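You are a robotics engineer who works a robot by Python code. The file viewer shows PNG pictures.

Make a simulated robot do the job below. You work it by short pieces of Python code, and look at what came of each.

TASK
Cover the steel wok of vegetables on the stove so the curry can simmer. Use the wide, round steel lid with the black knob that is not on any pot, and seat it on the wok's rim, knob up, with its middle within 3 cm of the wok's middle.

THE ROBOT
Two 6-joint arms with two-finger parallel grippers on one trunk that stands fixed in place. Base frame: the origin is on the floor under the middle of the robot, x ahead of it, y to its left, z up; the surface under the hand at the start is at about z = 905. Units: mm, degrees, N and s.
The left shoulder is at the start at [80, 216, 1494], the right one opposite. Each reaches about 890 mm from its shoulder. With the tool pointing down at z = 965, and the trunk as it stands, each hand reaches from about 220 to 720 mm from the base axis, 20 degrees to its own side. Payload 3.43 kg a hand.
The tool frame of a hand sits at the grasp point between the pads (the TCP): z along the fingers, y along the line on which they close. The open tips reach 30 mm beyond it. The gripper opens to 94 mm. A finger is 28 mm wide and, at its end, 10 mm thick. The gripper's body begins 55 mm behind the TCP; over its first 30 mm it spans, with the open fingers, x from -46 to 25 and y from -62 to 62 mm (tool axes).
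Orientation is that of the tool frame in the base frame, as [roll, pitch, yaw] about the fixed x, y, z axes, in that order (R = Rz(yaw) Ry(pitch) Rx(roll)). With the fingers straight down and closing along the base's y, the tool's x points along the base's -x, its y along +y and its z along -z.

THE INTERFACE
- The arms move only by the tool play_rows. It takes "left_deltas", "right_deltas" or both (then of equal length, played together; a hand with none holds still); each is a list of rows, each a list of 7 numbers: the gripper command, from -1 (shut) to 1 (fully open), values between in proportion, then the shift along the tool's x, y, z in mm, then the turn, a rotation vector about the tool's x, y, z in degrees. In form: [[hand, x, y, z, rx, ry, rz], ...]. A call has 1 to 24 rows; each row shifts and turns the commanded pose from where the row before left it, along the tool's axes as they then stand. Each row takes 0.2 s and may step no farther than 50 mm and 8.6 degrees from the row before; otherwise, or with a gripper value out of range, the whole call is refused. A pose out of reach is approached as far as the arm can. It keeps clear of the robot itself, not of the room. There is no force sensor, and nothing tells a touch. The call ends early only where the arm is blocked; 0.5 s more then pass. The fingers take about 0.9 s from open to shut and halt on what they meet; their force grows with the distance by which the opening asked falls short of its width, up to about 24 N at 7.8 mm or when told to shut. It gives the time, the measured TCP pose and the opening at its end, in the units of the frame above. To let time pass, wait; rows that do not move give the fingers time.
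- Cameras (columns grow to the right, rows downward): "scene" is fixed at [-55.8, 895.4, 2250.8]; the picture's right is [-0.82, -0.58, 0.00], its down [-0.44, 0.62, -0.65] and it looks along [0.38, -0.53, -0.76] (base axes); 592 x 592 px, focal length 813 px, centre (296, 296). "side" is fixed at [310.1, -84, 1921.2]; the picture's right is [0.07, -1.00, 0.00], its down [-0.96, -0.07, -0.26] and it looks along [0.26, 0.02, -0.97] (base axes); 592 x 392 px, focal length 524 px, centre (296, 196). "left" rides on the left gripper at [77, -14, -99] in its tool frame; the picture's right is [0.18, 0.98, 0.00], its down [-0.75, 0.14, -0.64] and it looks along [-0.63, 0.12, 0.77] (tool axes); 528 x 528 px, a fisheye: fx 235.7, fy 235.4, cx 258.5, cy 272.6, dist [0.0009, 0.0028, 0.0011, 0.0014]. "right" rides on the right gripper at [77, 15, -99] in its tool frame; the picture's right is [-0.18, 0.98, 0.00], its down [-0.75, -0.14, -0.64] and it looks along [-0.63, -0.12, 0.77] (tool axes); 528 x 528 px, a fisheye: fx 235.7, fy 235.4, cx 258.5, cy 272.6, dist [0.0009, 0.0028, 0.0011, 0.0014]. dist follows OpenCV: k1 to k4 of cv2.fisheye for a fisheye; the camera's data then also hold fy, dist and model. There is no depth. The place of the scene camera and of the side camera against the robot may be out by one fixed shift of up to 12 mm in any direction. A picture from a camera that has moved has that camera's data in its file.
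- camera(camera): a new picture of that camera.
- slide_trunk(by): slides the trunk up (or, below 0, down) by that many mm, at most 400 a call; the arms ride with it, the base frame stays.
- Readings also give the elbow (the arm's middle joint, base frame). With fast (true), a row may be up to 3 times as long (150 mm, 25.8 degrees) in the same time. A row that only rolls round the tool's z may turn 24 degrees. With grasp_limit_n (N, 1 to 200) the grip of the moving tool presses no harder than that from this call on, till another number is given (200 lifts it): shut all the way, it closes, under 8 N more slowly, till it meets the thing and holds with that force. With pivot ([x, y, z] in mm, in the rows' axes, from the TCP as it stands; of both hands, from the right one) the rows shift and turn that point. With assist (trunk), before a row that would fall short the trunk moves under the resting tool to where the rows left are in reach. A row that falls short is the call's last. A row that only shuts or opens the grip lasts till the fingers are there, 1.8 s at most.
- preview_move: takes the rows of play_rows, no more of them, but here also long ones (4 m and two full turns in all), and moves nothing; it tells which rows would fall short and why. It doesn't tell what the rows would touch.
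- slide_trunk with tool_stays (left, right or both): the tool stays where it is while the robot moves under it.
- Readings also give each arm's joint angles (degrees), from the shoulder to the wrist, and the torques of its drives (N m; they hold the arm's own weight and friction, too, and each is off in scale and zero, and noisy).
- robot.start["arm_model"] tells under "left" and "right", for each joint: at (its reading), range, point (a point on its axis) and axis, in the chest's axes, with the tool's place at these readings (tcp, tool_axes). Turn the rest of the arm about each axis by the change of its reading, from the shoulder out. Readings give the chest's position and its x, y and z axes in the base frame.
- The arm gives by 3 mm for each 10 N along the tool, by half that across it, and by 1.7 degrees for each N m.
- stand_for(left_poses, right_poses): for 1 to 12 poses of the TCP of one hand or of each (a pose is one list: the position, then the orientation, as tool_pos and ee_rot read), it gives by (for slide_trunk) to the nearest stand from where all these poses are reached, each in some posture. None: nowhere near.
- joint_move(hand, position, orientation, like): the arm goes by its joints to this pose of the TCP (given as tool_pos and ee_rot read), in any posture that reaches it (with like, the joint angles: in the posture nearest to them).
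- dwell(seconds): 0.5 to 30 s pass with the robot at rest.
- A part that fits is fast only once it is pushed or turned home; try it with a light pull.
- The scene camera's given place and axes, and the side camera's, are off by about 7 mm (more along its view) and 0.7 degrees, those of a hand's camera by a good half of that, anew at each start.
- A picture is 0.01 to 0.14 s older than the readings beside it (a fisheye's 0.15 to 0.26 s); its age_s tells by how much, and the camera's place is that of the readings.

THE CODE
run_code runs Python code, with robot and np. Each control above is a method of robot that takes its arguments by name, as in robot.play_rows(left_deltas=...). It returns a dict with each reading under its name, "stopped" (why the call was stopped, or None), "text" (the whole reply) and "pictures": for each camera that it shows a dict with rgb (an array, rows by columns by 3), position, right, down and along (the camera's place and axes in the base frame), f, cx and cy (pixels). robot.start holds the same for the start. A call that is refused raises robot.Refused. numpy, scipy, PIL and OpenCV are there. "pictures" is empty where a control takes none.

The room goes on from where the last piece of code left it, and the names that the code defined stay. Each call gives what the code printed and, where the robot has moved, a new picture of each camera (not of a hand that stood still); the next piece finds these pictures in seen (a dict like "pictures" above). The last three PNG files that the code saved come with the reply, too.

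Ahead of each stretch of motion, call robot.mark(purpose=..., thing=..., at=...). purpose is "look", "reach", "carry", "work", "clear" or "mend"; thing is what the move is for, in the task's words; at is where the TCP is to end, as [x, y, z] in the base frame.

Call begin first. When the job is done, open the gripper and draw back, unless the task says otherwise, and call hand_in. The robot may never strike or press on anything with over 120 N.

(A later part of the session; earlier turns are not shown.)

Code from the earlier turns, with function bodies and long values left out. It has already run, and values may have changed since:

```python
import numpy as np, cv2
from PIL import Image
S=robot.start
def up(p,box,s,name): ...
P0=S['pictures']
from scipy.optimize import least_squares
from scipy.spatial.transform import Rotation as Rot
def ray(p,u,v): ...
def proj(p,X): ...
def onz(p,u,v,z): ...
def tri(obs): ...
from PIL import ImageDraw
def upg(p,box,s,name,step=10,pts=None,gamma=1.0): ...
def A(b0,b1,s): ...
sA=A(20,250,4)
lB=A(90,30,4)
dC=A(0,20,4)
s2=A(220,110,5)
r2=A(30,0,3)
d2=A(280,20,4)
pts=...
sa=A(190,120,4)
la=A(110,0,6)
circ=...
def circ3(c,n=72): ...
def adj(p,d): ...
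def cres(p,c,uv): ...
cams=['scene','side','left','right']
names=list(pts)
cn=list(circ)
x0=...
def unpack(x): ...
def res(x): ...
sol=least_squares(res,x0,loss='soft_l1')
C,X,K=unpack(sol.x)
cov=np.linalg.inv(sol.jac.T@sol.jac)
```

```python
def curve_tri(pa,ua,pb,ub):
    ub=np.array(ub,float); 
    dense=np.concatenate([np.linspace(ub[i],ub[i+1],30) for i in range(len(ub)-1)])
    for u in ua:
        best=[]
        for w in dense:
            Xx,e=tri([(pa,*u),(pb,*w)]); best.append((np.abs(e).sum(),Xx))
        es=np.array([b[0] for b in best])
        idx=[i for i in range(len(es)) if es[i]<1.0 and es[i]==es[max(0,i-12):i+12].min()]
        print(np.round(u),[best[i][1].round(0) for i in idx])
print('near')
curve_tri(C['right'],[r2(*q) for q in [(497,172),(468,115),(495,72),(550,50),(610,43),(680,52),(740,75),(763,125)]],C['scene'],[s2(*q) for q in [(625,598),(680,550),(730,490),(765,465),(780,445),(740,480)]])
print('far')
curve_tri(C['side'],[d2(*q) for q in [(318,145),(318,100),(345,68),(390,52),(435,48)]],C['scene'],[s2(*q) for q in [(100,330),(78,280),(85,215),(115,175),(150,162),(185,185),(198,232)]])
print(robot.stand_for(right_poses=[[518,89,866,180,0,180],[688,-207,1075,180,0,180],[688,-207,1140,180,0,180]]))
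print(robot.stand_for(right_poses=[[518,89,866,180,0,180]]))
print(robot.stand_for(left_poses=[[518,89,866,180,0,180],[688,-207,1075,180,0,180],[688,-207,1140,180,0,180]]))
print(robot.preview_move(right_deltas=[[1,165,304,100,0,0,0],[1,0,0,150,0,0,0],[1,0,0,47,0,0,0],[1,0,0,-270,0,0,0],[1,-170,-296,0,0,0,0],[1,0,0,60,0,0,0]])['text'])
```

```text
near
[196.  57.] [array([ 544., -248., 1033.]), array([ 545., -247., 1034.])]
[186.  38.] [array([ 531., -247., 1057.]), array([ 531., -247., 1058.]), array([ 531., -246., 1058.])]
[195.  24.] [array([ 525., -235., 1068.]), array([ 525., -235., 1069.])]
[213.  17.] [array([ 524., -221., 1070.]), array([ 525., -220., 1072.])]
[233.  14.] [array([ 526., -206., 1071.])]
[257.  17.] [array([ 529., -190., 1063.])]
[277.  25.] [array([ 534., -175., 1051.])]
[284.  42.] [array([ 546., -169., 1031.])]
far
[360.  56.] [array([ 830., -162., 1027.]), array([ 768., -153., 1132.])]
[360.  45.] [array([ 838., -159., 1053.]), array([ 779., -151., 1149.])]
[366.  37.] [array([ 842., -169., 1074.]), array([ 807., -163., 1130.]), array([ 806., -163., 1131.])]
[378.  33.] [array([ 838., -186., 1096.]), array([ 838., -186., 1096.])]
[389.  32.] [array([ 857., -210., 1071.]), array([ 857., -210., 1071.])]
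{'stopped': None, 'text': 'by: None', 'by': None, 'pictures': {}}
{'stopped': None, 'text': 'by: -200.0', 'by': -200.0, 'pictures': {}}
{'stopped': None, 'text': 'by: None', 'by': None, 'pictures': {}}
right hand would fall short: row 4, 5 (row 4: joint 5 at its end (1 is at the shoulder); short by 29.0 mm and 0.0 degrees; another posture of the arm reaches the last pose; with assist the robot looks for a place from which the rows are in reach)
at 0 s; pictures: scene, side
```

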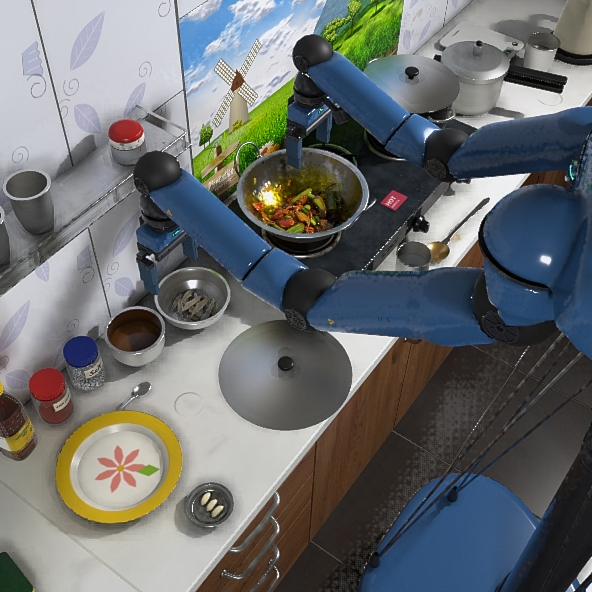

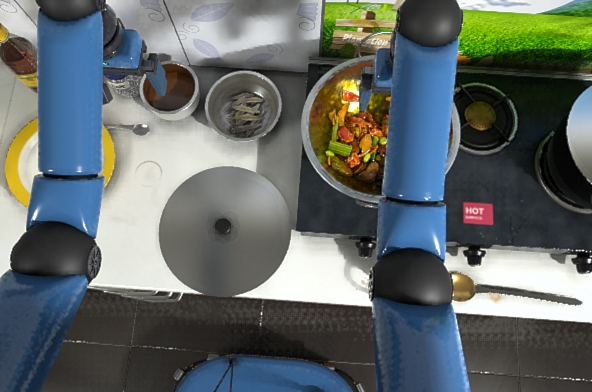

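```python
def RM(e): return Rot.from_euler('xyz',e,degrees=True)
Rdown=RM([180,0,180])
Rg=Rot.from_euler('z',20,degrees=True)*Rot.from_euler('y',-10,degrees=True)*Rdown
print(Rg.as_matrix(),Rg.as_euler('xyz',degrees=True))
def bez(P,n=400):
    from math import comb
    P=np.array(P,float);k=len(P)-1;t=np.linspace(0,1,n)[:,None]
    return sum(comb(k,i)*t**i*(1-t)**(k-i)*P[i] for i in range(k+1))
def sample(curve,w):
    s=np.r_[0,np.cumsum(np.linalg.norm(np.diff(curve,axis=0),axis=1))]
    f=np.cumsum(w)/np.sum(w)
    return np.c_[[np.interp(f*s[-1],s,curve[:,i]) for i in range(3)]].T,f,s[-1]
def mkrows(p,R,poses):
    rows=[];p=np.array(p,float)
    for g,q,Q in poses:
        rows.append([float(g)]+list(map(float,R.inv().apply(q-p)))+list(map(float,np.degrees((R.inv()*Q).as_rotvec()))))
        p,R=np.array(q,float),Q
    return rows
def slerp(R0,R1,f): return R0*Rot.from_rotvec((R0.inv()*R1).as_rotvec()*f)
p0=np.array(S['right_tool_pos']);R0=RM(S['right_ee_rot'])
zt=Rg.as_matrix()[:,2]
knob=np.array([518.0,89.2,849.0])
pg=knob-zt*21
pre=pg-zt*55
print(pg,pre)
cv=bez([p0,[610,-70,1150],pre-zt*150+[15,-10,0],pre])
w=[.4,.75,1,1,1,1,1,1,1,.9,.7,.45,.2]
Q,f,L=sample(cv,w);print(L)
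poses=[(1-0.72*min(1,fi*1.3),q,slerp(R0,Rg,min(1,fi*1.25))) for q,fi in zip(Q,f)]
rows1=mkrows(p0,R0,poses)
for (g,q,_),r in zip(poses,rows1): print(q.round(0),np.round(r,1),round(np.linalg.norm(r[1:4]),1))
ext=[(0.28,pg,Rg),(-1,pg+[0,0,200],Rg),(-1,np.array([560,30,1140.]),Rg),(-1,np.array([620,-80,1145.]),Rg),(-1,np.array([682,-209,1140.]),Rg),(-1,np.array([682,-209,1070.]),Rg)]
print(robot.preview_move(right_deltas=mkrows(p0,R0,poses+ext))['text'])
```

```text
[[-0.93 -0.34  0.16]
 [-0.34  0.94  0.06]
 [-0.17  0.   -0.98]] [-180.   10. -160.]
[514.57  87.95 869.68] [505.6   84.69 923.85]
458.6625931048021
[ 675. -200. 1161.] [ 1.   8.  15.6  1.7 -0.1 -0.5 -1. ] 17.6
[ 659. -171. 1157.] [ 0.9 15.1 29.1  4.4 -0.1 -0.9 -1.8] 33.1
[ 637. -134. 1148.] [ 0.8 20.  38.4  8.4 -0.2 -1.2 -2.4] 44.1
[ 615.  -97. 1136.] [ 0.7 19.4 38.  11.3 -0.2 -1.2 -2.4] 44.1
[ 593.  -63. 1121.] [ 0.6 18.5 37.3 14.4 -0.2 -1.2 -2.4] 44.1
[ 571.  -29. 1102.] [ 0.5 17.4 36.3 18.  -0.2 -1.2 -2.4] 44.1
[ 550.    2. 1078.] [ 0.4 16.  34.5 22.2 -0.2 -1.2 -2.4] 44.1
[ 532.   30. 1050.] [ 0.4 14.3 31.7 27.1 -0.2 -1.2 -2.4] 44.1
[ 517.   54. 1016.] [ 0.3 12.  27.2 32.5 -0.2 -1.2 -2.4] 44.0
[508.  70. 981.] [ 0.3  8.5 18.7 33.9 -0.  -0.2 -0.4] 39.6
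[505.  79. 952.] [ 0.3  4.8  9.6 28.9  0.   0.   0. ] 30.8
[505.  83. 933.] [ 0.3  2.1  3.7 19.4  0.   0.   0. ] 19.8
[506.  85. 924.] [0.3 0.7 1.  8.7 0.  0.  0. ] 8.8
every row is in reach
at 0 s; pictures: scene, side
```

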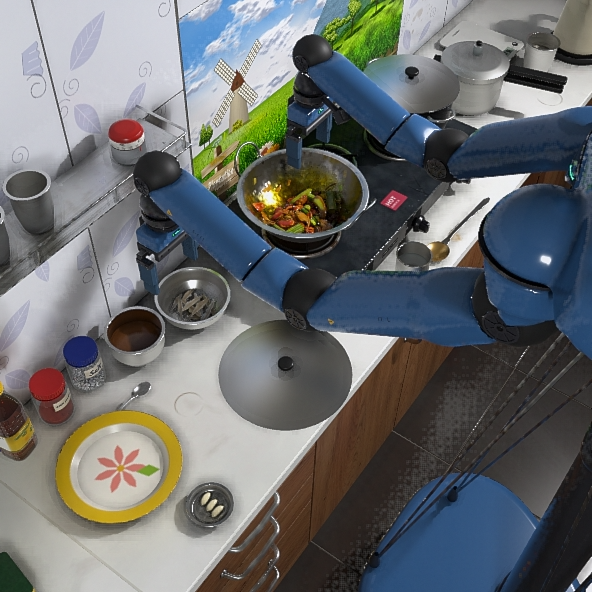

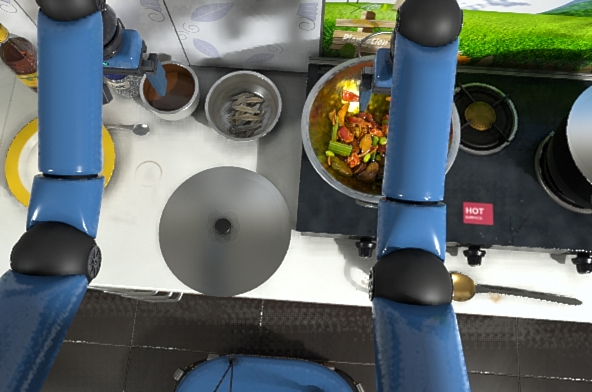

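```python
robot.mark(purpose="reach",thing="the wide round steel lid with the black knob",at=[float(v) for v in pg])
r1=robot.play_rows(right_deltas=rows1)
print(r1['text'])
```

```text
time: 3.0
left_tool_pos: [682.0, 215.8, 1171.0]
left_ee_rot: [-180.0, 0.0, -180.0]
left_opening: 94.1
left_joint angles: [0.0, 48.6, 0.0, 65.2, 0.0, -113.8, 0.0]
left_joint torques: [-0.22, 22.96, 0.43, 6.77, 0.05, 0.11, 0.0]
left_elbow: [375.1, 216.9, 1281.1]
right_tool_pos: [504.6, 83.3, 921.9]
right_ee_rot: [-179.8, 9.9, -159.8]
right_opening: 59.8
right_joint angles: [-36.3, 21.9, 0.0, 66.3, -3.0, -78.8, 16.5]
right_joint torques: [1.45, 16.32, -1.68, 8.07, 0.04, 0.14, -0.08]
right_elbow: [216.3, -117.5, 1169.8]
right joints allow a turn about the tool's z of: [150.0, -180.0]
trunk travel left (down, up): [-825.0, 15.0]
chest position: [0.5, 1.0, 1494.2]
chest axes: [[1.0, 0.0, -0.0003], [0.0, 1.0, -0.0001], [0.0003, 0.0001, 1.0]]
at 3 s; pictures: scene, right, side
```

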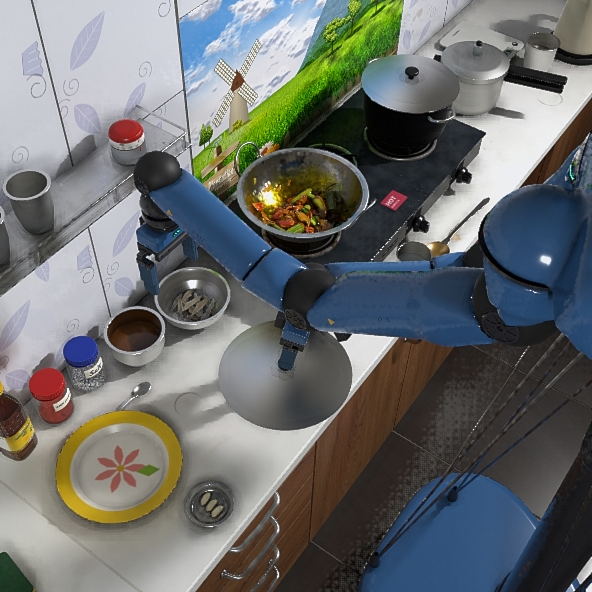

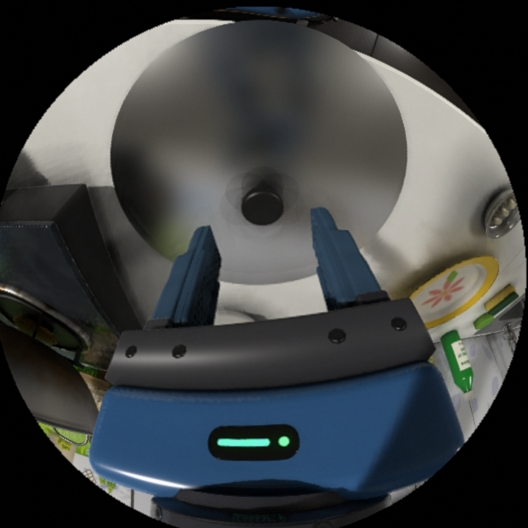

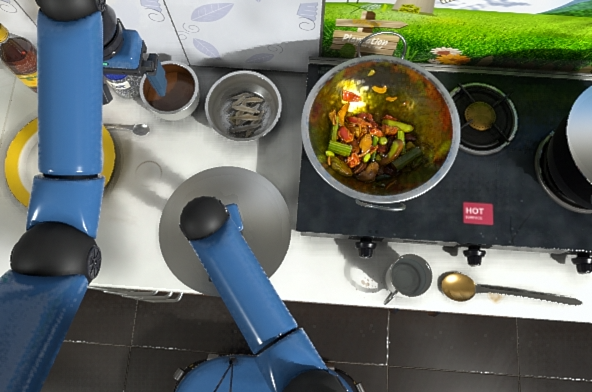

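```python
P1=dict(seen)
print({a:b for a,b in P1['right'].items() if a!='rgb'})
upg(P1['right'],(215,150,315,250),10,'a.png',10,gamma=0.55)
upg(P1['right'],(90,0,430,300),4,'b.png',20,gamma=0.8)
upg(P1['side'],(290,20,475,220),6,'c.png',10)
```

```text
{'position': array([ 412.7,   65.4, 1007. ]), 'right': array([-0.17,  0.99,  0.03]), 'down': array([0.64, 0.09, 0.76]), 'along': array([ 0.75,  0.15, -0.65]), 'f': 235.7, 'cx': 258.5, 'cy': 272.6, 'fy': 235.4, 'dist': array([0., 0., 0., 0.]), 'model': 'fisheye', 'age_s': 0.218}
at 3 s; pictures: a.png, b.png, c.png
```

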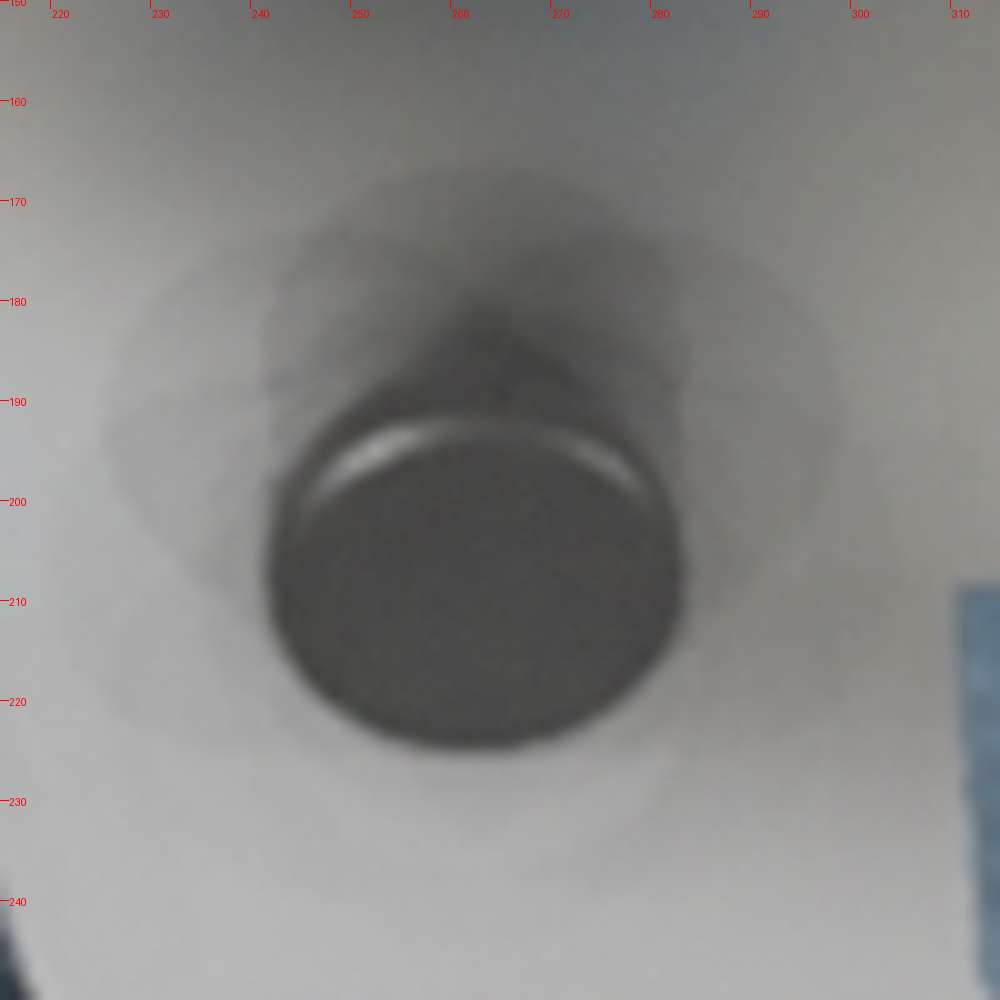

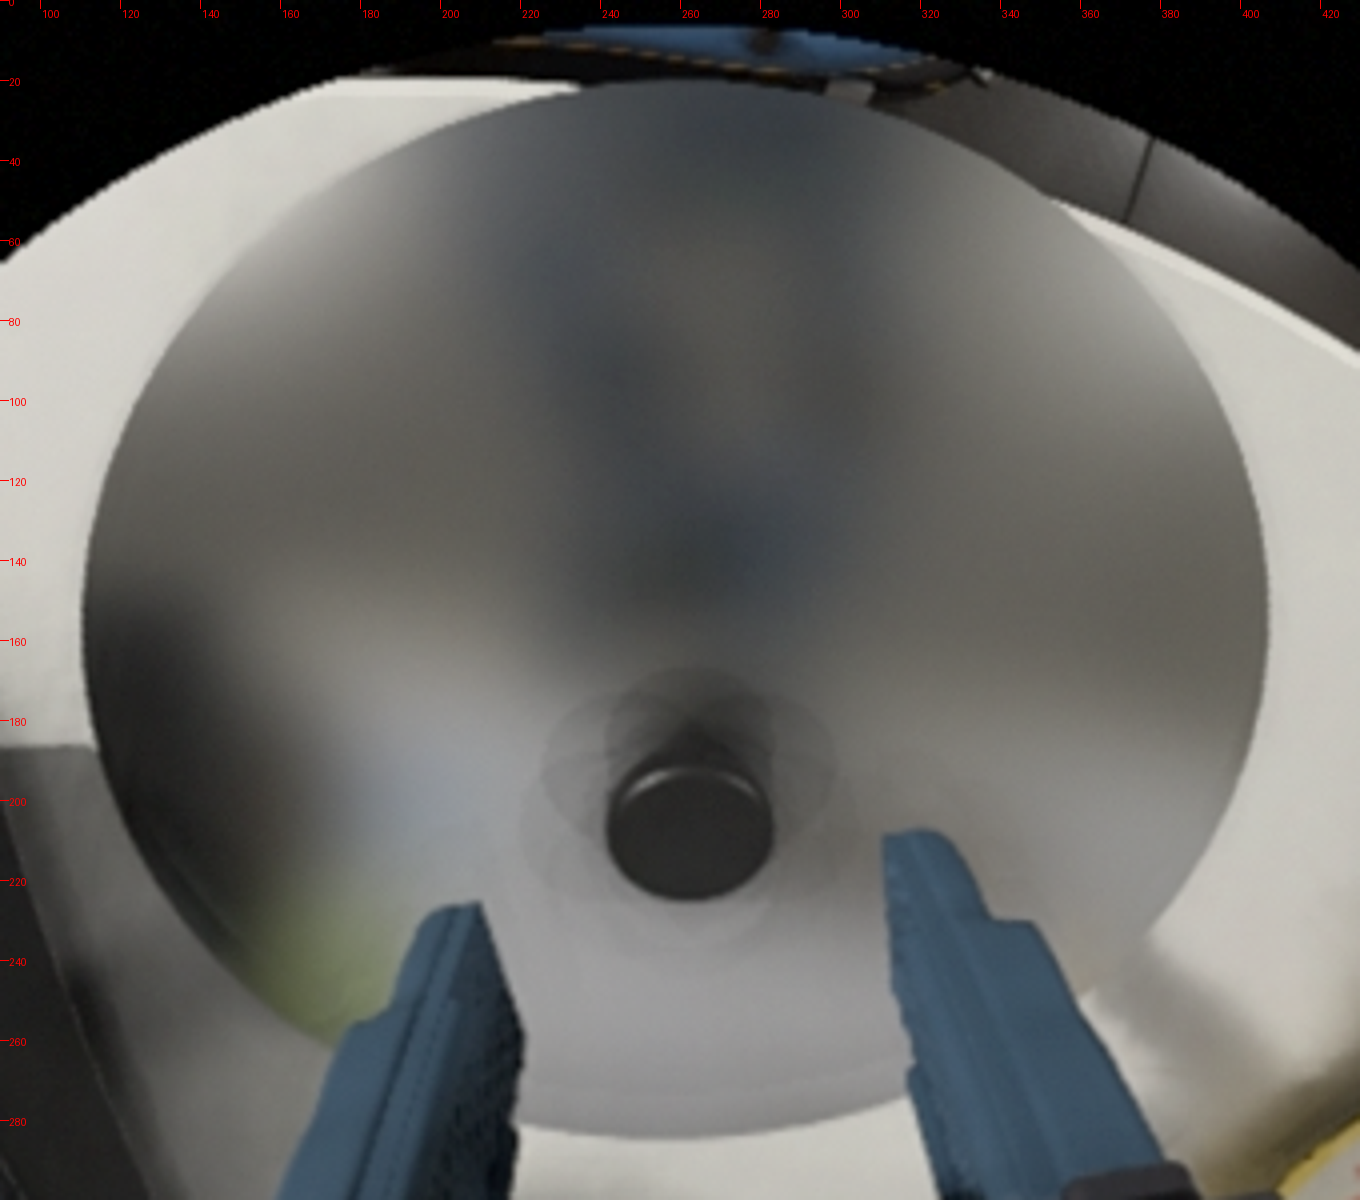

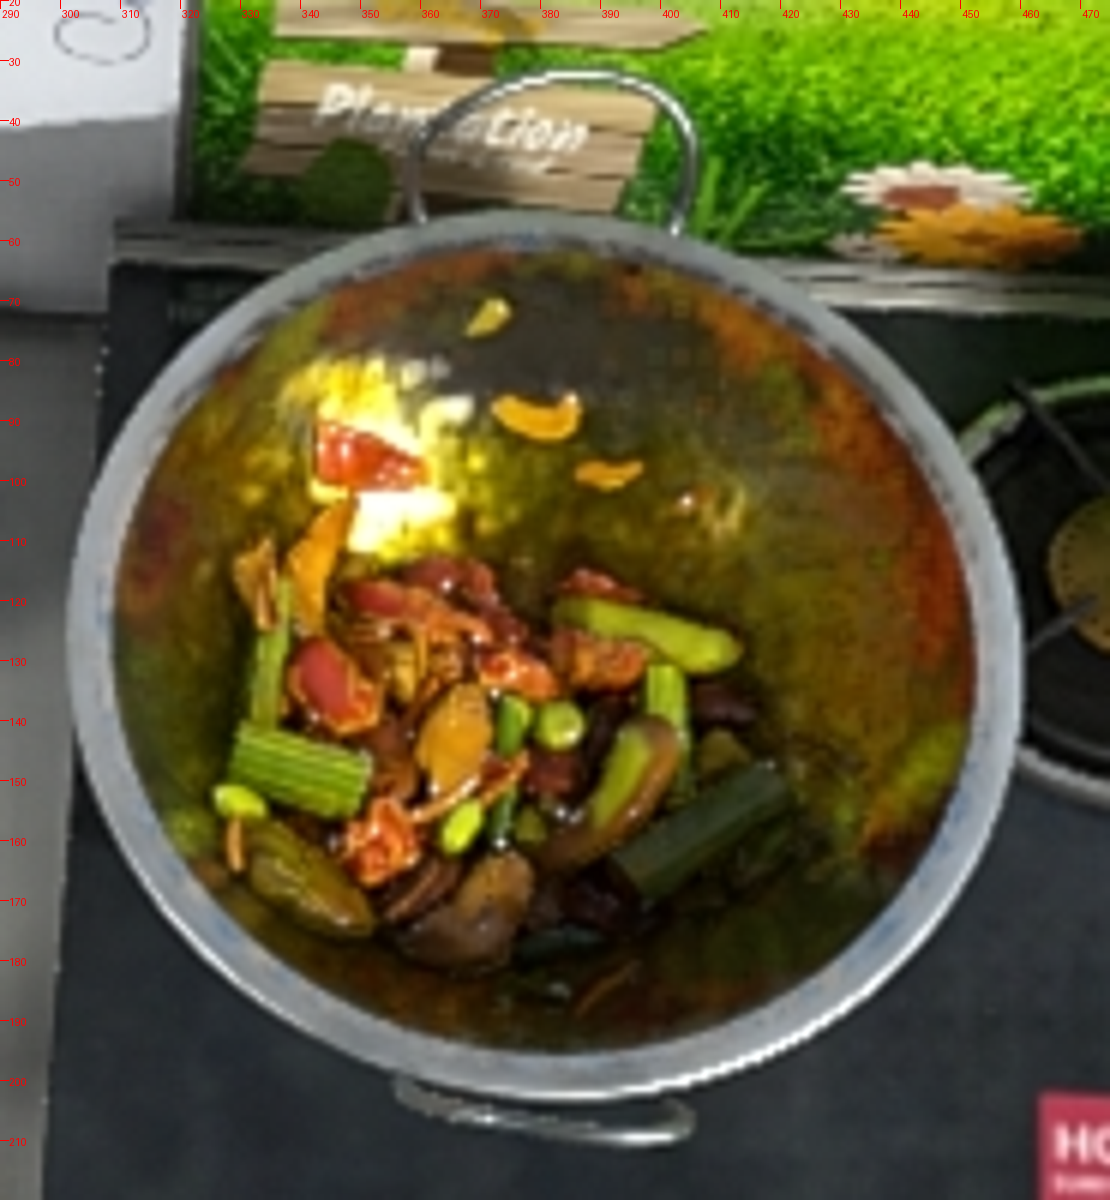

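```python
rb=A(90,0,4); dc=A(290,20,6)
circ['lid']['right1']=[rb(*q) for q in [(82,620),(105,455),(180,295),(330,183),(480,110),(690,80),(900,115),(1040,190),(1160,305),(1240,450),(1269,610),(1243,785),(1160,925),(800,1127),(680,1138),(560,1131),(280,1015),(170,903),(105,770)]]
circ['wok']['side']=[dc(*q) for q in [(66,640),(105,465),(215,322),(380,233),(560,208),(750,255),(900,360),(990,505),(1025,680),(990,850),(890,990),(740,1075),(570,1102),(380,1068),(220,975),(110,830)]]
pts['knob']['right1']=(262.4,208.4)
pts['chip']={'side':dc(608,474),'right':r2(685,695),'scene':s2(345,362)}
pts['chip2']={'side':dc(488,317),'right':r2(795,786),'scene':s2(175,355)}
names=list(pts)
x0=np.r_[sol.x[:27],np.zeros(0),np.concatenate([tri([(C[c],*uv) for c,uv in pts[n].items() if c in C])[0] for n in names]),K.ravel()]
Rt0=RM(S['right_ee_rot'])
def rcam(p,e,d):
    M=RM(e)*Rt0.inv()
    return adj(p,np.r_[M.apply(d[:3]),M.apply(d[3:6])])
def unpack(x):
    C={}
    for i,c in enumerate(cams):
        d=x[6*i:6*i+6].copy()
        if i<2: d[:3]+=x[24:27]
        C[c]=adj(P0[c],d)
    C['right1']=rcam(P1['right'],r1['right_ee_rot'],x[18:24])
    X=x[27:27+3*len(names)].reshape(-1,3); K=x[27+3*len(names):].reshape(-1,4)
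    return C,X,K
sol=least_squares(res,x0,loss='soft_l1')
C,X,K=unpack(sol.x)
print(sol.x[:24].reshape(4,6),sol.x[24:27])
for n,Xi in zip(names,X): print(n,Xi,[(c,(proj(C[c],Xi)[0]-uv).round(1)) for c,uv in pts[n].items()])
for n,k in zip(cn,K):
    print(n,k)
    for c,uv in circ[n].items(): print('  ',c,np.round(cres(C[c],k,uv),1))
kn=X[names.index('knob')]
pp=np.r_[proj(C['right1'],circ3([*kn,14.5],40)),proj(C['right1'],circ3([kn[0],kn[1],kn[2]-6,16.3],40)),proj(C['right1'],np.array([[kn[0],kn[1],z] for z in range(820,856,5)]))]
Rn=RM(r1['right_ee_rot']);pn=np.array(r1['right_tool_pos'])
for sg in(-1,1):
    pp=np.r_[pp,proj(C['right1'],pn+Rn.apply([[x,sg*29.9,z] for x in(-14,0,14) for z in(30,20,10,0)]))]
upg(P1['right'],(190,160,340,290),8,'a.png',10,pts=pp,gamma=0.6)
print('knob in tool',Rn.inv().apply(kn-pn))
upg(P1['scene'],(355,45,470,135),9,'b.png',10,gamma=0.7)
```

```text
[[ 0.37  3.62 -0.67 -0.29  1.34  0.53]
 [-1.84 -0.53  2.16  0.12  0.18  0.11]
 [-0.56  0.7  -0.27  0.24  0.08 -0.15]
 [ 0.57 -2.38 -0.26 -0.17 -0.12  0.11]] [-1.42  2.75  1.37]
flower [639.67 463.46 819.94] [('scene', array([0.1, 0. ])), ('left', array([0. , 0.1]))]
leaf [577.73 420.87 820.68] [('scene', array([0., 0.])), ('left', array([0., 0.]))]
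garlic [447.22 419.69 824.17] [('scene', array([-0.2,  0. ])), ('left', array([-0.1, -0.2]))]
ring [630.36 271.24 815.68] [('scene', array([0.1, 0.1])), ('left', array([-0.,  0.])), ('side', array([-0. , -0.1]))]
spoon [731.83 302.43 818.97] [('scene', array([0.4, 0.1])), ('left', array([0.4, 0.6])), ('side', array([0.3, 0.1]))]
blue [841.88 346.88 917.08] [('scene', array([0.1, 0.1])), ('left', array([-0. ,  0.2]))]
knob [517.59  88.28 851.47] [('scene', array([-0.1,  0.3])), ('left', array([-0.1, -0. ])), ('side', array([0.2, 0.2])), ('right1', array([0.1, 0.1]))]
h1 [ 589.86 -396.37  904.3 ] [('scene', array([ 0.1, -0.1])), ('right', array([0.1, 0.1])), ('side', array([-0. ,  0.1]))]
h2 [ 590.15 -454.61  905.35] [('scene', array([ 0.3, -0. ])), ('right', array([-0. ,  0.2])), ('side', array([-0.2,  0. ]))]
h3 [ 546.86 -454.47  905.18] [('scene', array([0.5, 0. ])), ('right', array([ 0.1, -0.1])), ('side', array([ 0. , -0.3]))]
h4 [ 546.78 -395.52  904.92] [('scene', array([ 0.3, -0.2])), ('right', array([ 0.3, -0. ])), ('side', array([ 0.1, -0.1]))]
pea [ 684.79 -222.33  967.76] [('scene', array([0.1, 0.1])), ('right', array([ 0.1, -0.2])), ('side', array([ 0.3, -0.3]))]
stc [508.   -65.7  904.64] [('right', array([0., 0.])), ('side', array([0., 0.]))]
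ladle [ 414.97 -665.22  819.22] [('scene', array([-0.1, -0. ])), ('side', array([0. , 0.1]))]
wleaf1 [909.4  186.15 922.35] [('left', array([-0.2, -0.7])), ('side', array([-0.3, -0.7]))]
tile [898.61 211.07 821.95] [('right', array([ 0. , -0.1])), ('side', array([ 0. , -0.1]))]
chip [ 756.44 -232.32  999.24] [('side', array([0.6, 1.2])), ('right', array([ 0.2, -0.1])), ('scene', array([-4.2, -0.4]))]
chip2 [ 810.02 -190.51 1003.61] [('side', array([ 0.1, -0.3])), ('right', array([ 0. , -0.4])), ('scene', array([-0. , -0.2]))]
lid [517.01  88.11 819.28 142.62]
   scene [ 0.1  0.7  0.   0.3  1.1  0.2  0.6  0.4  0.7  0.1 -0.7]
   side [-0.3 -0.1  0.4  0.   0.7 -0.6 -0.6  0.1  0.2 -0.1 -0.3 -0.6]
   left [-0.9  0.7  0.7 -0.   0.1  0.3 -0.6 -0.5  0.2  0.5 -0. ]
   right [ 0.3 -0.4 -0.9 -0.1 -1.4]
   right1 [-0.7  1.1  4.4 -0.2 -0.1 -0.5  0.4  0.  -0.3 -0.4 -0.4  1.1  1.   0.1 -0.3 -0.  -0.1 -0.1 -0.7]
wok [ 688.71 -208.78 1027.13  146.84]
   scene [ 0.  -0.4 -0.2  0.3  0.3 -0.2  0.4 -0.5  0.1  0.3 -0.6]
   side [-0.1 -0.2 -0.2 -0.3  0.4  0.7  0.9 -0.1 -0.3  0.4  1.   0.2 -0.4 -0.3  0.3  0.1]
   right [-0.4 -0.4  0.4 -0.3 -0.4  0.1  0.3 -0.1  0.3  1.2 -0.9  0.  -2.8  0.2  0.3]
knob in tool [-1.59  0.44 71.77]
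at 3 s; pictures: a.png, b.png
```

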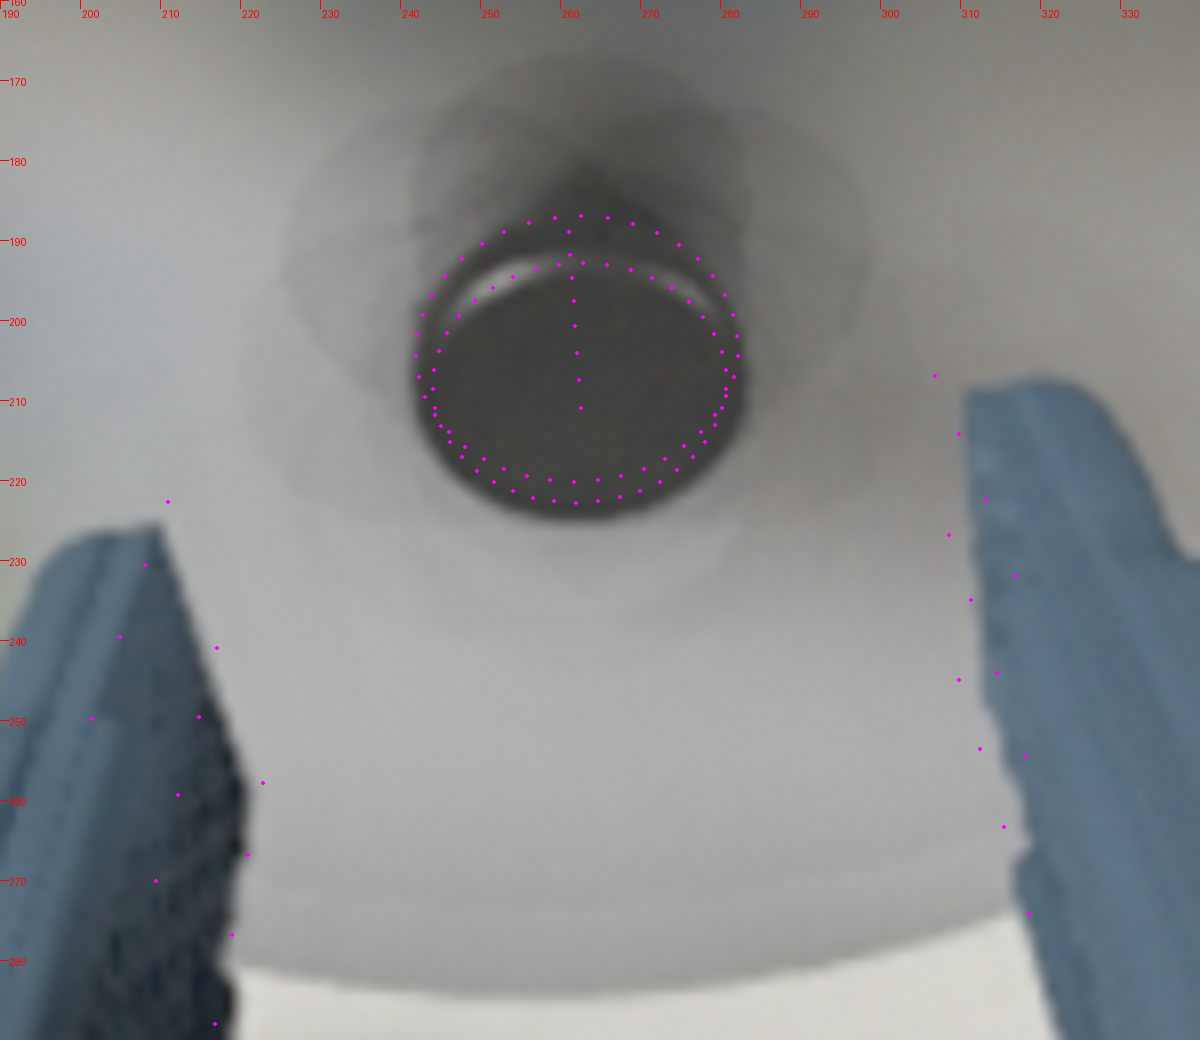

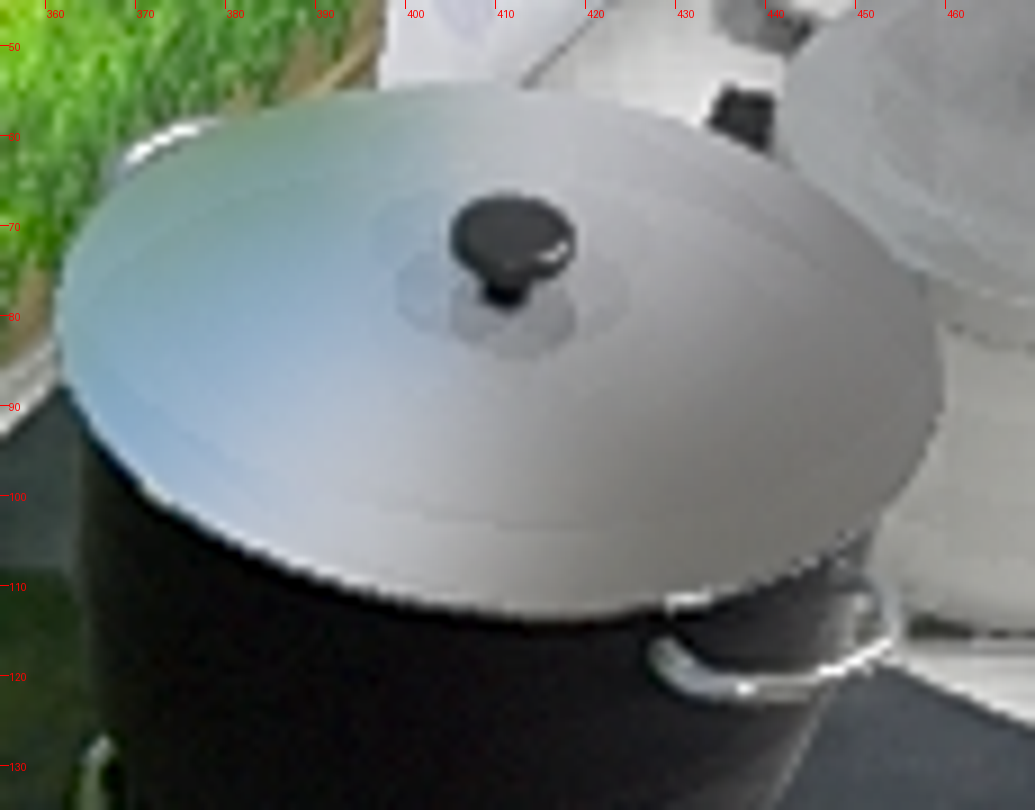

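```python
kc=np.array([517.3,88.2,848.5])
pg=kc-Rg.as_matrix()[:,2]*19
w=np.array([.6,1,.9,.55,.2]);f=np.cumsum(w)/w.sum()
poses=[(0.28,pn+(pg-pn)*fi,slerp(Rn,Rg,fi)) for fi in f]
rows=mkrows(pn,Rn,poses)+[[-1,0,0,0,0,0,0]]
print(np.round(rows,1),pg)
robot.mark(purpose="reach",thing="the lid's black knob",at=[float(v) for v in pg])
r2_=robot.play_rows(right_deltas=rows)
print(r2_['text'])
```

```text
[[ 0.3 -0.1  0.1 10.3 -0.  -0.   0. ]
 [ 0.3 -0.2  0.1 17.1 -0.1 -0.   0.1]
 [ 0.3 -0.2  0.1 15.4 -0.  -0.   0.1]
 [ 0.3 -0.1  0.1  9.4 -0.  -0.   0. ]
 [ 0.3 -0.   0.   3.4 -0.  -0.   0. ]
 [-1.   0.   0.   0.   0.   0.   0. ]] [514.2   87.07 867.21]
time: 5.8
left_tool_pos: [682.2, 215.7, 1171.0]
left_ee_rot: [-180.0, -0.1, -180.0]
left_opening: 94.1
left_joint angles: [0.0, 48.6, 0.0, 65.1, 0.0, -113.8, 0.0]
left_joint torques: [-0.41, 22.95, 0.58, 7.52, 0.05, 0.17, -0.05]
left_elbow: [375.1, 216.9, 1281.1]
right_tool_pos: [516.6, 86.7, 866.2]
right_ee_rot: [-179.8, 10.1, -159.8]
right_opening: 32.9
right_joint angles: [-36.0, 27.4, 0.0, 47.4, -3.2, -65.1, 16.9]
right_joint torques: [0.99, 18.39, -1.69, 8.72, -0.09, 0.36, 0.14]
right_elbow: [243.1, -97.9, 1188.8]
right joints allow a turn about the tool's z of: [150.0, -190.0]
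trunk travel left (down, up): [-825.0, 15.0]
chest position: [0.7, 0.9, 1494.2]
chest axes: [[1.0, 0.0, -0.0005], [0.0, 1.0, -0.0001], [0.0005, 0.0001, 1.0]]
at 6 s; pictures: scene, right, side
```

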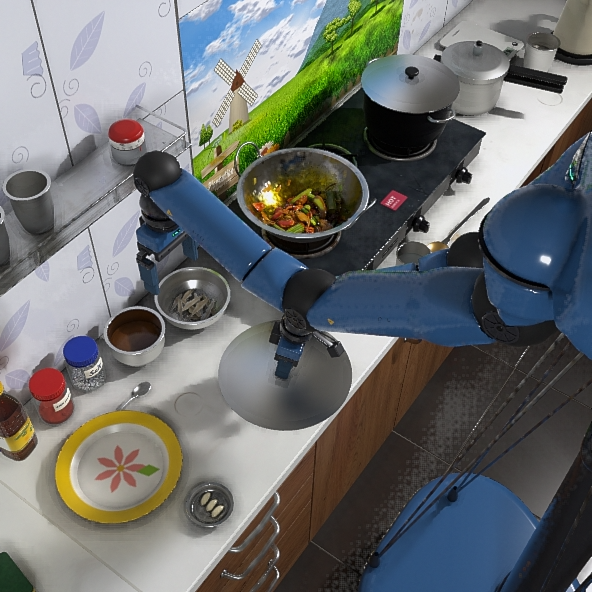

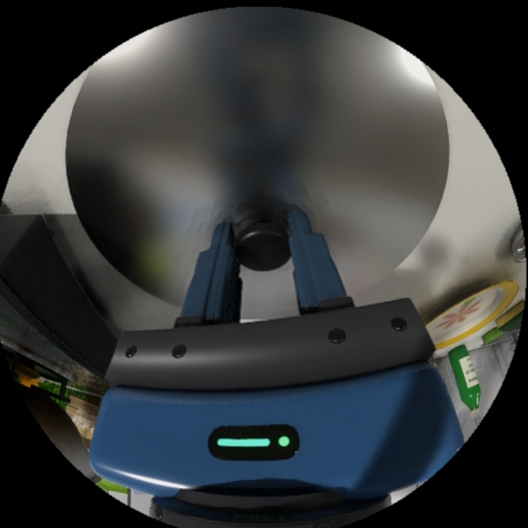

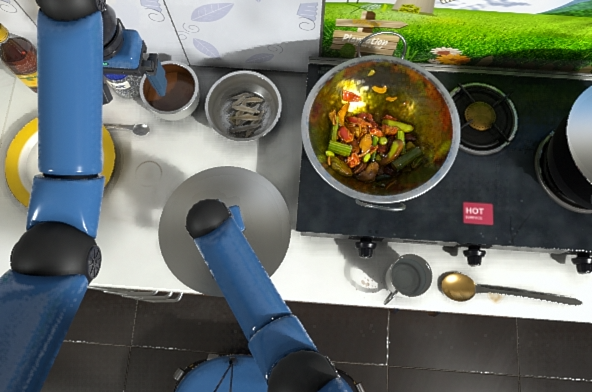

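```python
P2=dict(seen)
p2=np.array(r2_['right_tool_pos']);R2=RM(r2_['right_ee_rot'])
c2=rcam(P2['right'],r2_['right_ee_rot'],sol.x[18:24])
pp=np.r_[proj(c2,circ3(K[0],90)),proj(c2,circ3([*kn,14.5],30))]
upg(P2['right'],(50,0,470,340),3,'a.png',20,pts=pp,gamma=0.6)
lidc=K[0][:3].copy(); wok=K[1][:3].copy()
off=lidc-p2; print('off',off)
seat=wok+[0,0,1.5]-off; print('seat TCP',seat)
hover=seat+[0,0,62]
cv=bez([p2,p2+[0,0,170],p2+[0,20,300],[600,10,1150],[660,-130,1150],hover])
w=[.15,.4,.7,.9,1,1,1,1,1,1,1,1,.9,.75,.55,.35,.15]
Q,f,L=sample(cv,w);print(L)
# obstacles: wok rim, handles, stove top edge
t=np.linspace(0,1,30)
near=np.array([[544,-248,1033],[531,-247,1057],[525,-235,1069],[525,-220,1072],[526,-206,1071],[529,-190,1063],[534,-175,1051],[546,-169,1031]],float)+[0,-2,0]
far=np.c_[2*wok[0]-near[:,0],2*wok[1]-near[:,1],near[:,2]]
stove=np.c_[508+t*370,np.full(30,-65),np.full(30,905)]
bowl=circ3([760,75,880,62]); lf=np.array([[682,158,1141],[682,273,1141],[660,154,1226],[605,201,1250]],float)
obs={'rim':circ3(K[1]),'near':near,'far':far,'stove':stove,'left':lf}
def clear(c,O):
    dr=np.maximum(np.linalg.norm(O[:,:2]-c[:2],axis=1)-143,0); dz=np.maximum(np.maximum(c[2]-O[:,2],O[:,2]-c[2]-13),0)
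    return np.hypot(dr,dz).min()
for q in Q: print(q.round(0),{k:round(clear(q+off,O)) for k,O in obs.items()})
rows3=mkrows(p2,R2,[(-1,q,R2) for q in Q])
print(max(np.linalg.norm(r[1:4]) for r in rows3))
print(robot.preview_move(right_deltas=rows3)['text'])
```

```text
off [  0.41   1.41 -46.92]
seat TCP [ 688.3  -210.19 1075.55]
559.9422494976767
[517.  87. 873.] {'rim': 196, 'near': 225, 'far': 328, 'stove': 67, 'left': 304}
[517.  87. 890.] {'rim': 179, 'near': 211, 'far': 318, 'stove': 50, 'left': 287}
[517.  87. 921.] {'rim': 150, 'near': 186, 'far': 302, 'stove': 21, 'left': 257}
[518.  87. 960.] {'rim': 114, 'near': 158, 'far': 284, 'stove': 13, 'left': 218}
[ 521.   86. 1003.] {'rim': 77, 'near': 132, 'far': 268, 'stove': 52, 'left': 175}
[ 527.   81. 1046.] {'rim': 46, 'near': 113, 'far': 253, 'stove': 94, 'left': 132}
[ 539.   68. 1086.] {'rim': 28, 'near': 98, 'far': 235, 'stove': 134, 'left': 93}
[ 558.   44. 1116.] {'rim': 42, 'near': 83, 'far': 208, 'stove': 164, 'left': 63}
[ 580.   11. 1134.] {'rim': 60, 'near': 64, 'far': 176, 'stove': 182, 'left': 53}
[ 602.  -25. 1143.] {'rim': 69, 'near': 51, 'far': 143, 'stove': 191, 'left': 64}
[ 623.  -63. 1146.] {'rim': 72, 'near': 40, 'far': 112, 'stove': 194, 'left': 89}
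[ 643. -102. 1146.] {'rim': 72, 'near': 33, 'far': 83, 'stove': 194, 'left': 122}
[ 659. -138. 1145.] {'rim': 71, 'near': 28, 'far': 62, 'stove': 193, 'left': 155}
[ 672. -168. 1142.] {'rim': 68, 'near': 26, 'far': 46, 'stove': 191, 'left': 184}
[ 681. -190. 1140.] {'rim': 66, 'near': 26, 'far': 35, 'stove': 188, 'left': 206}
[ 686. -204. 1138.] {'rim': 64, 'near': 27, 'far': 30, 'stove': 187, 'left': 221}
[ 688. -210. 1138.] {'rim': 64, 'near': 28, 'far': 28, 'stove': 186, 'left': 227}
43.567340780483
every row is in reach
at 6 s; pictures: scene, side, a.png
```

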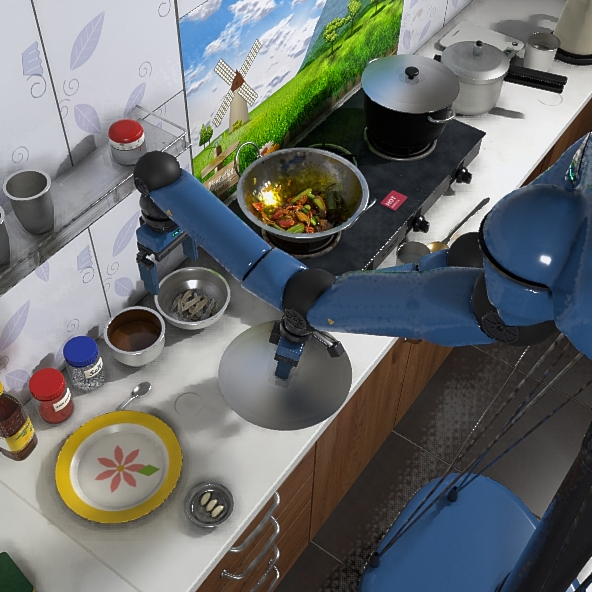

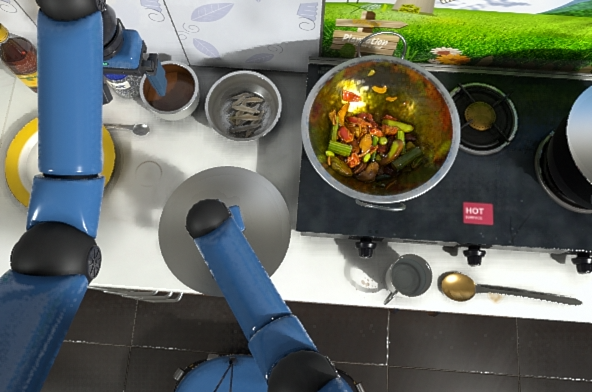

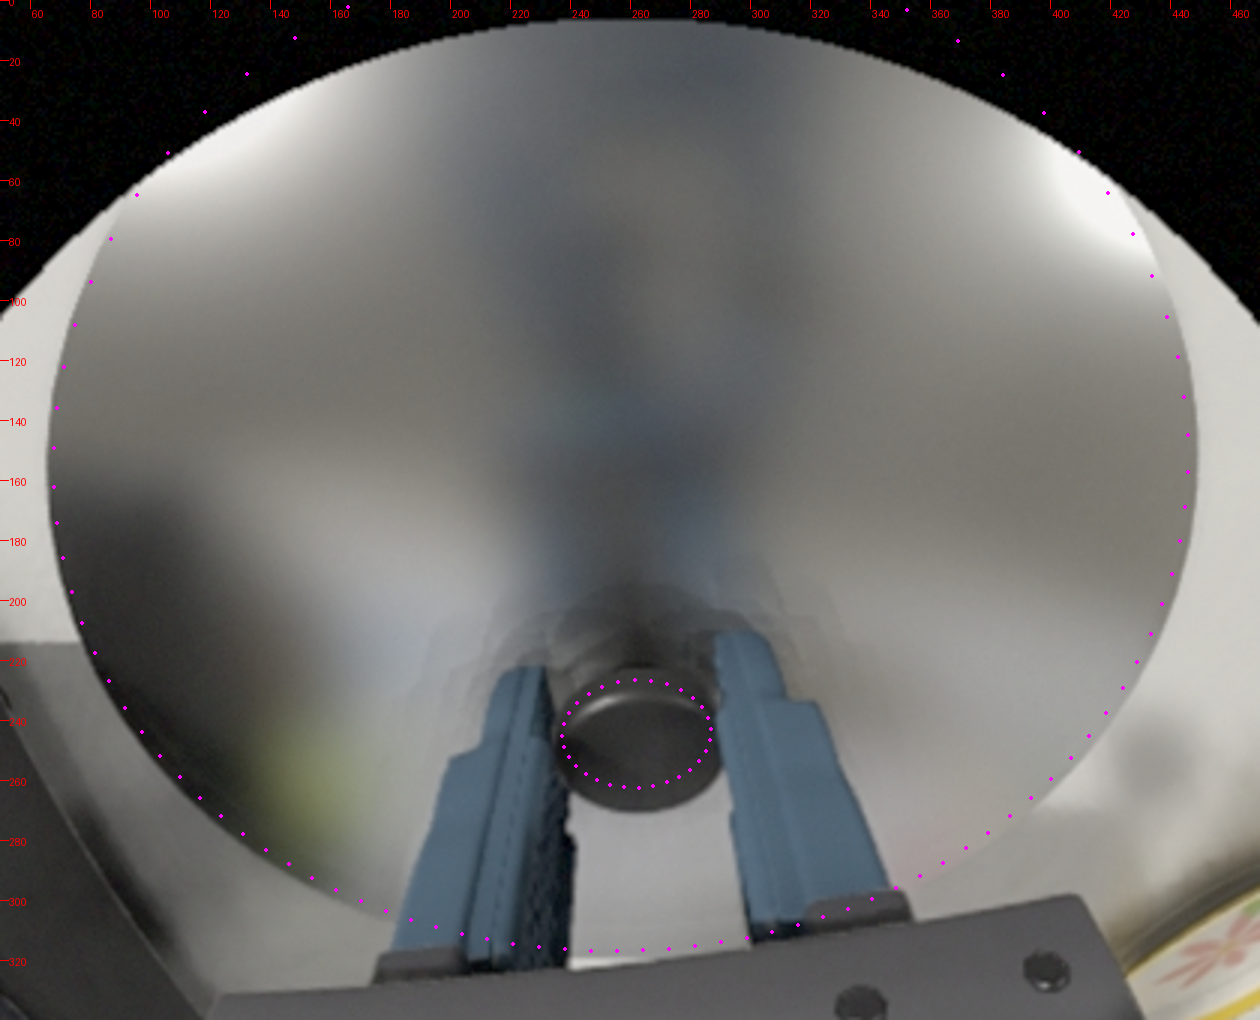

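```python
hover=seat+[-1,0,56]
cv=bez([p2,p2+[-8,18,150],p2+[-25,50,310],[590,20,1160],[660,-130,1165],hover])
w=[.15,.4,.7,.9,1,1,1,1,1,1,1,1,1,.9,.75,.55,.35,.15]
Q,f,L=sample(cv,w)
cl={k:round(min(clear(q+off,O) for q in cv)) for k,O in obs.items()};print(L,cl,Q.round(0))
rows3=mkrows(p2,R2,[(-1,q,R2) for q in Q])
pv=robot.preview_move(right_deltas=rows3)['text'];print(pv)
if pv.startswith('every row') and min(cl.values())>=20:
    robot.mark(purpose="carry",thing="the steel lid, to the wok's rim",at=[float(v) for v in seat])
    r3=robot.play_rows(right_deltas=rows3)
    print(r3['text'])
```

```text
585.3350089045545 {'rim': 45, 'near': 23, 'far': 25, 'stove': 19, 'left': 46} [[ 516.   87.  872.]
 [ 515.   90.  889.]
 [ 514.   93.  919.]
 [ 512.   97.  956.]
 [ 513.   99.  999.]
 [ 516.   97. 1041.]
 [ 525.   88. 1081.]
 [ 540.   67. 1114.]
 [ 561.   37. 1135.]
 [ 583.    3. 1147.]
 [ 604.  -33. 1153.]
 [ 624.  -70. 1155.]
 [ 644. -107. 1153.]
 [ 660. -142. 1149.]
 [ 672. -170. 1144.]
 [ 680. -191. 1138.]
 [ 685. -205. 1134.]
 [ 687. -210. 1132.]]
every row is in reach
at 6 s; pictures: scene, side
```

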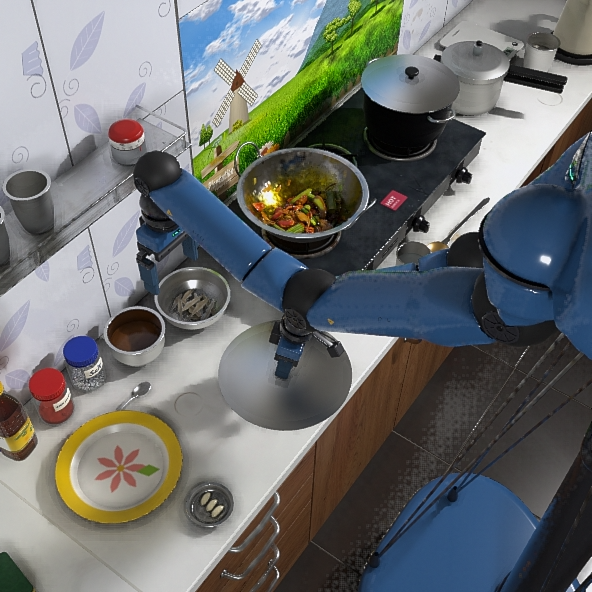

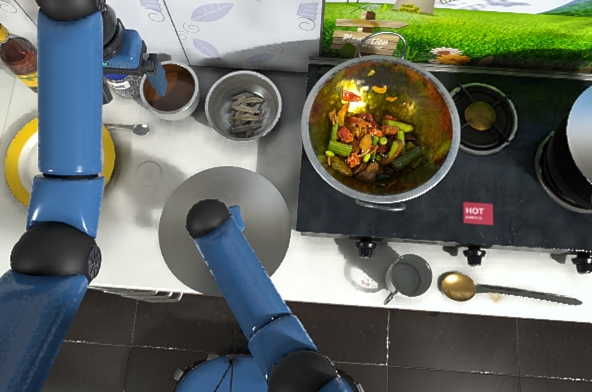

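```python
robot.mark(purpose="carry",thing="the steel lid, to the wok's rim",at=[float(v) for v in seat])
r3=robot.play_rows(right_deltas=rows3)
print(r3['text'])
```

```text
time: 9.9
left_tool_pos: [682.5, 215.5, 1170.9]
left_ee_rot: [-180.0, -0.1, -180.0]
left_opening: 94.1
left_joint angles: [0.0, 48.6, 0.0, 65.2, 0.0, -113.8, 0.0]
left_joint torques: [-0.18, 23.75, 1.37, 7.27, 0.05, 0.09, 0.04]
left_elbow: [375.1, 216.9, 1281.1]
right_tool_pos: [686.7, -210.8, 1131.6]
right_ee_rot: [-180.0, 10.1, -160.3]
right_opening: 32.9
right_joint angles: [0.7, 40.7, 0.0, 72.5, 3.6, -103.7, -19.4]
right_joint torques: [0.85, 22.62, -2.1, 9.72, 0.09, 0.26, 0.12]
right_elbow: [341.3, -220.7, 1245.6]
right joints allow a turn about the tool's z of: [190.0, -150.0]
trunk travel left (down, up): [-825.0, 15.0]
chest position: [1.0, 0.6, 1494.2]
chest axes: [[1.0, 0.0, -0.0007], [0.0, 1.0, 0.0001], [0.0007, -0.0001, 1.0]]
at 10 s; pictures: scene, right, side
```

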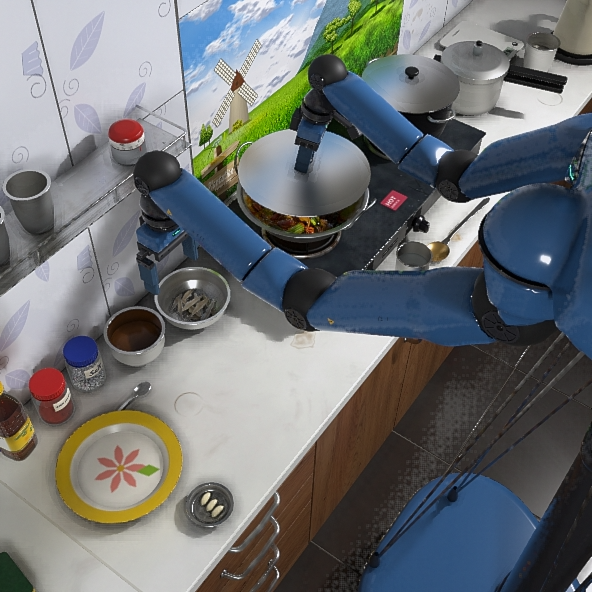

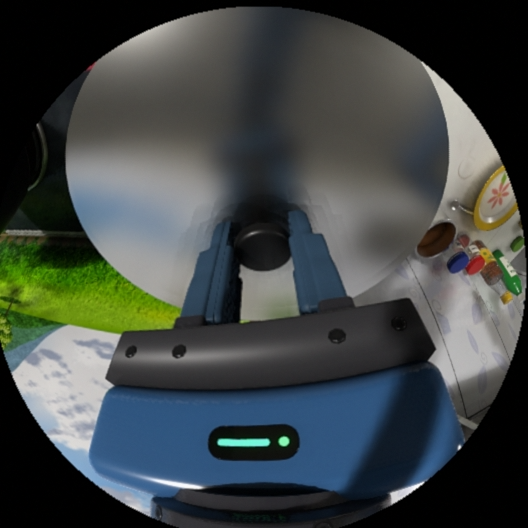

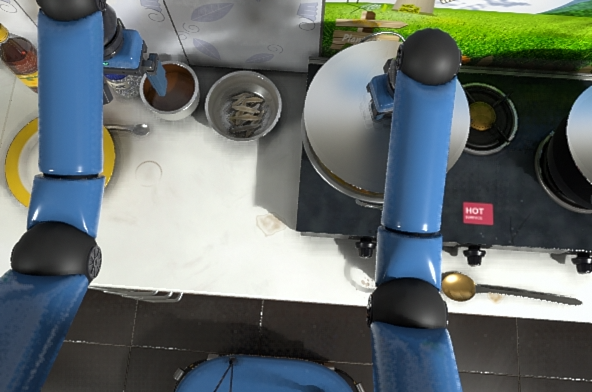

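```python
P3=dict(seen)
p3=np.array(r3['right_tool_pos']);R3=RM(r3['right_ee_rot'])
lc=p3+off
def edgefit(imgs,c0,r,span=3.0,n=120,skip=None):
    from scipy.ndimage import map_coordinates
    out={}
    for k,(cam,rgb) in imgs.items():
        uv=proj(cam,circ3([*c0,r],n)); L=[]
        for i in range(n):
            tv=uv[(i+1)%n]-uv[i-1]; nv=np.array([tv[1],-tv[0]])/np.linalg.norm(tv)
            s=np.arange(-span,span+.01,.25); q=uv[i]+s[:,None]*nv
            if q.min()<1 or q[:,1].max()>rgb.shape[0]-1: continue
            pr=np.stack([map_coordinates(rgb[...,c].astype(float),[q[:,1]-.5,q[:,0]-.5],order=1) for c in range(3)],1)
            g=np.linalg.norm(pr[4:]-pr[:-4],axis=1); j=g.argmax()
            if g[j]>35 and 0<j<len(g)-1 and not (skip and skip(k,q[j+2])): L.append(q[j+2])
        out[k]=np.array(L)
    return out
sk=lambda k,q:(k=='side' and (378<q[0]<462)) or (k=='scene' and 290<q[0]<335 and q[1]<160)
E=edgefit({k:(C[k],P3[k]['rgb']) for k in('scene','side')},lc,142.6,span=3.5,skip=sk)
fr=lambda x:np.concatenate([cres(C[k],x,E[k]) for k in E])
s_=least_squares(fr,[*lc,142.6],loss='cauchy',f_scale=0.5)
print('predicted',lc,'fit',s_.x,'wok',K[1],{k:len(v) for k,v in E.items()},np.median(np.abs(s_.fun)))
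upg(P3['scene'],(225,115,390,250),7,'a.png',10,pts=np.r_[proj(C['scene'],circ3(s_.x)),proj(C['scene'],circ3(K[1],36))])
upg(P3['side'],(290,20,485,220),6,'b.png',10,pts=np.r_[proj(C['side'],circ3(s_.x)),proj(C['side'],circ3(K[1],36))])
```

```text
predicted [ 687.11 -209.39 1084.68] fit [ 688.3  -209.95 1086.07  143.18] wok [ 688.71 -208.78 1027.13  146.84] {'scene': 104, 'side': 71} 0.20597941983940815
at 10 s; pictures: a.png, b.png
```

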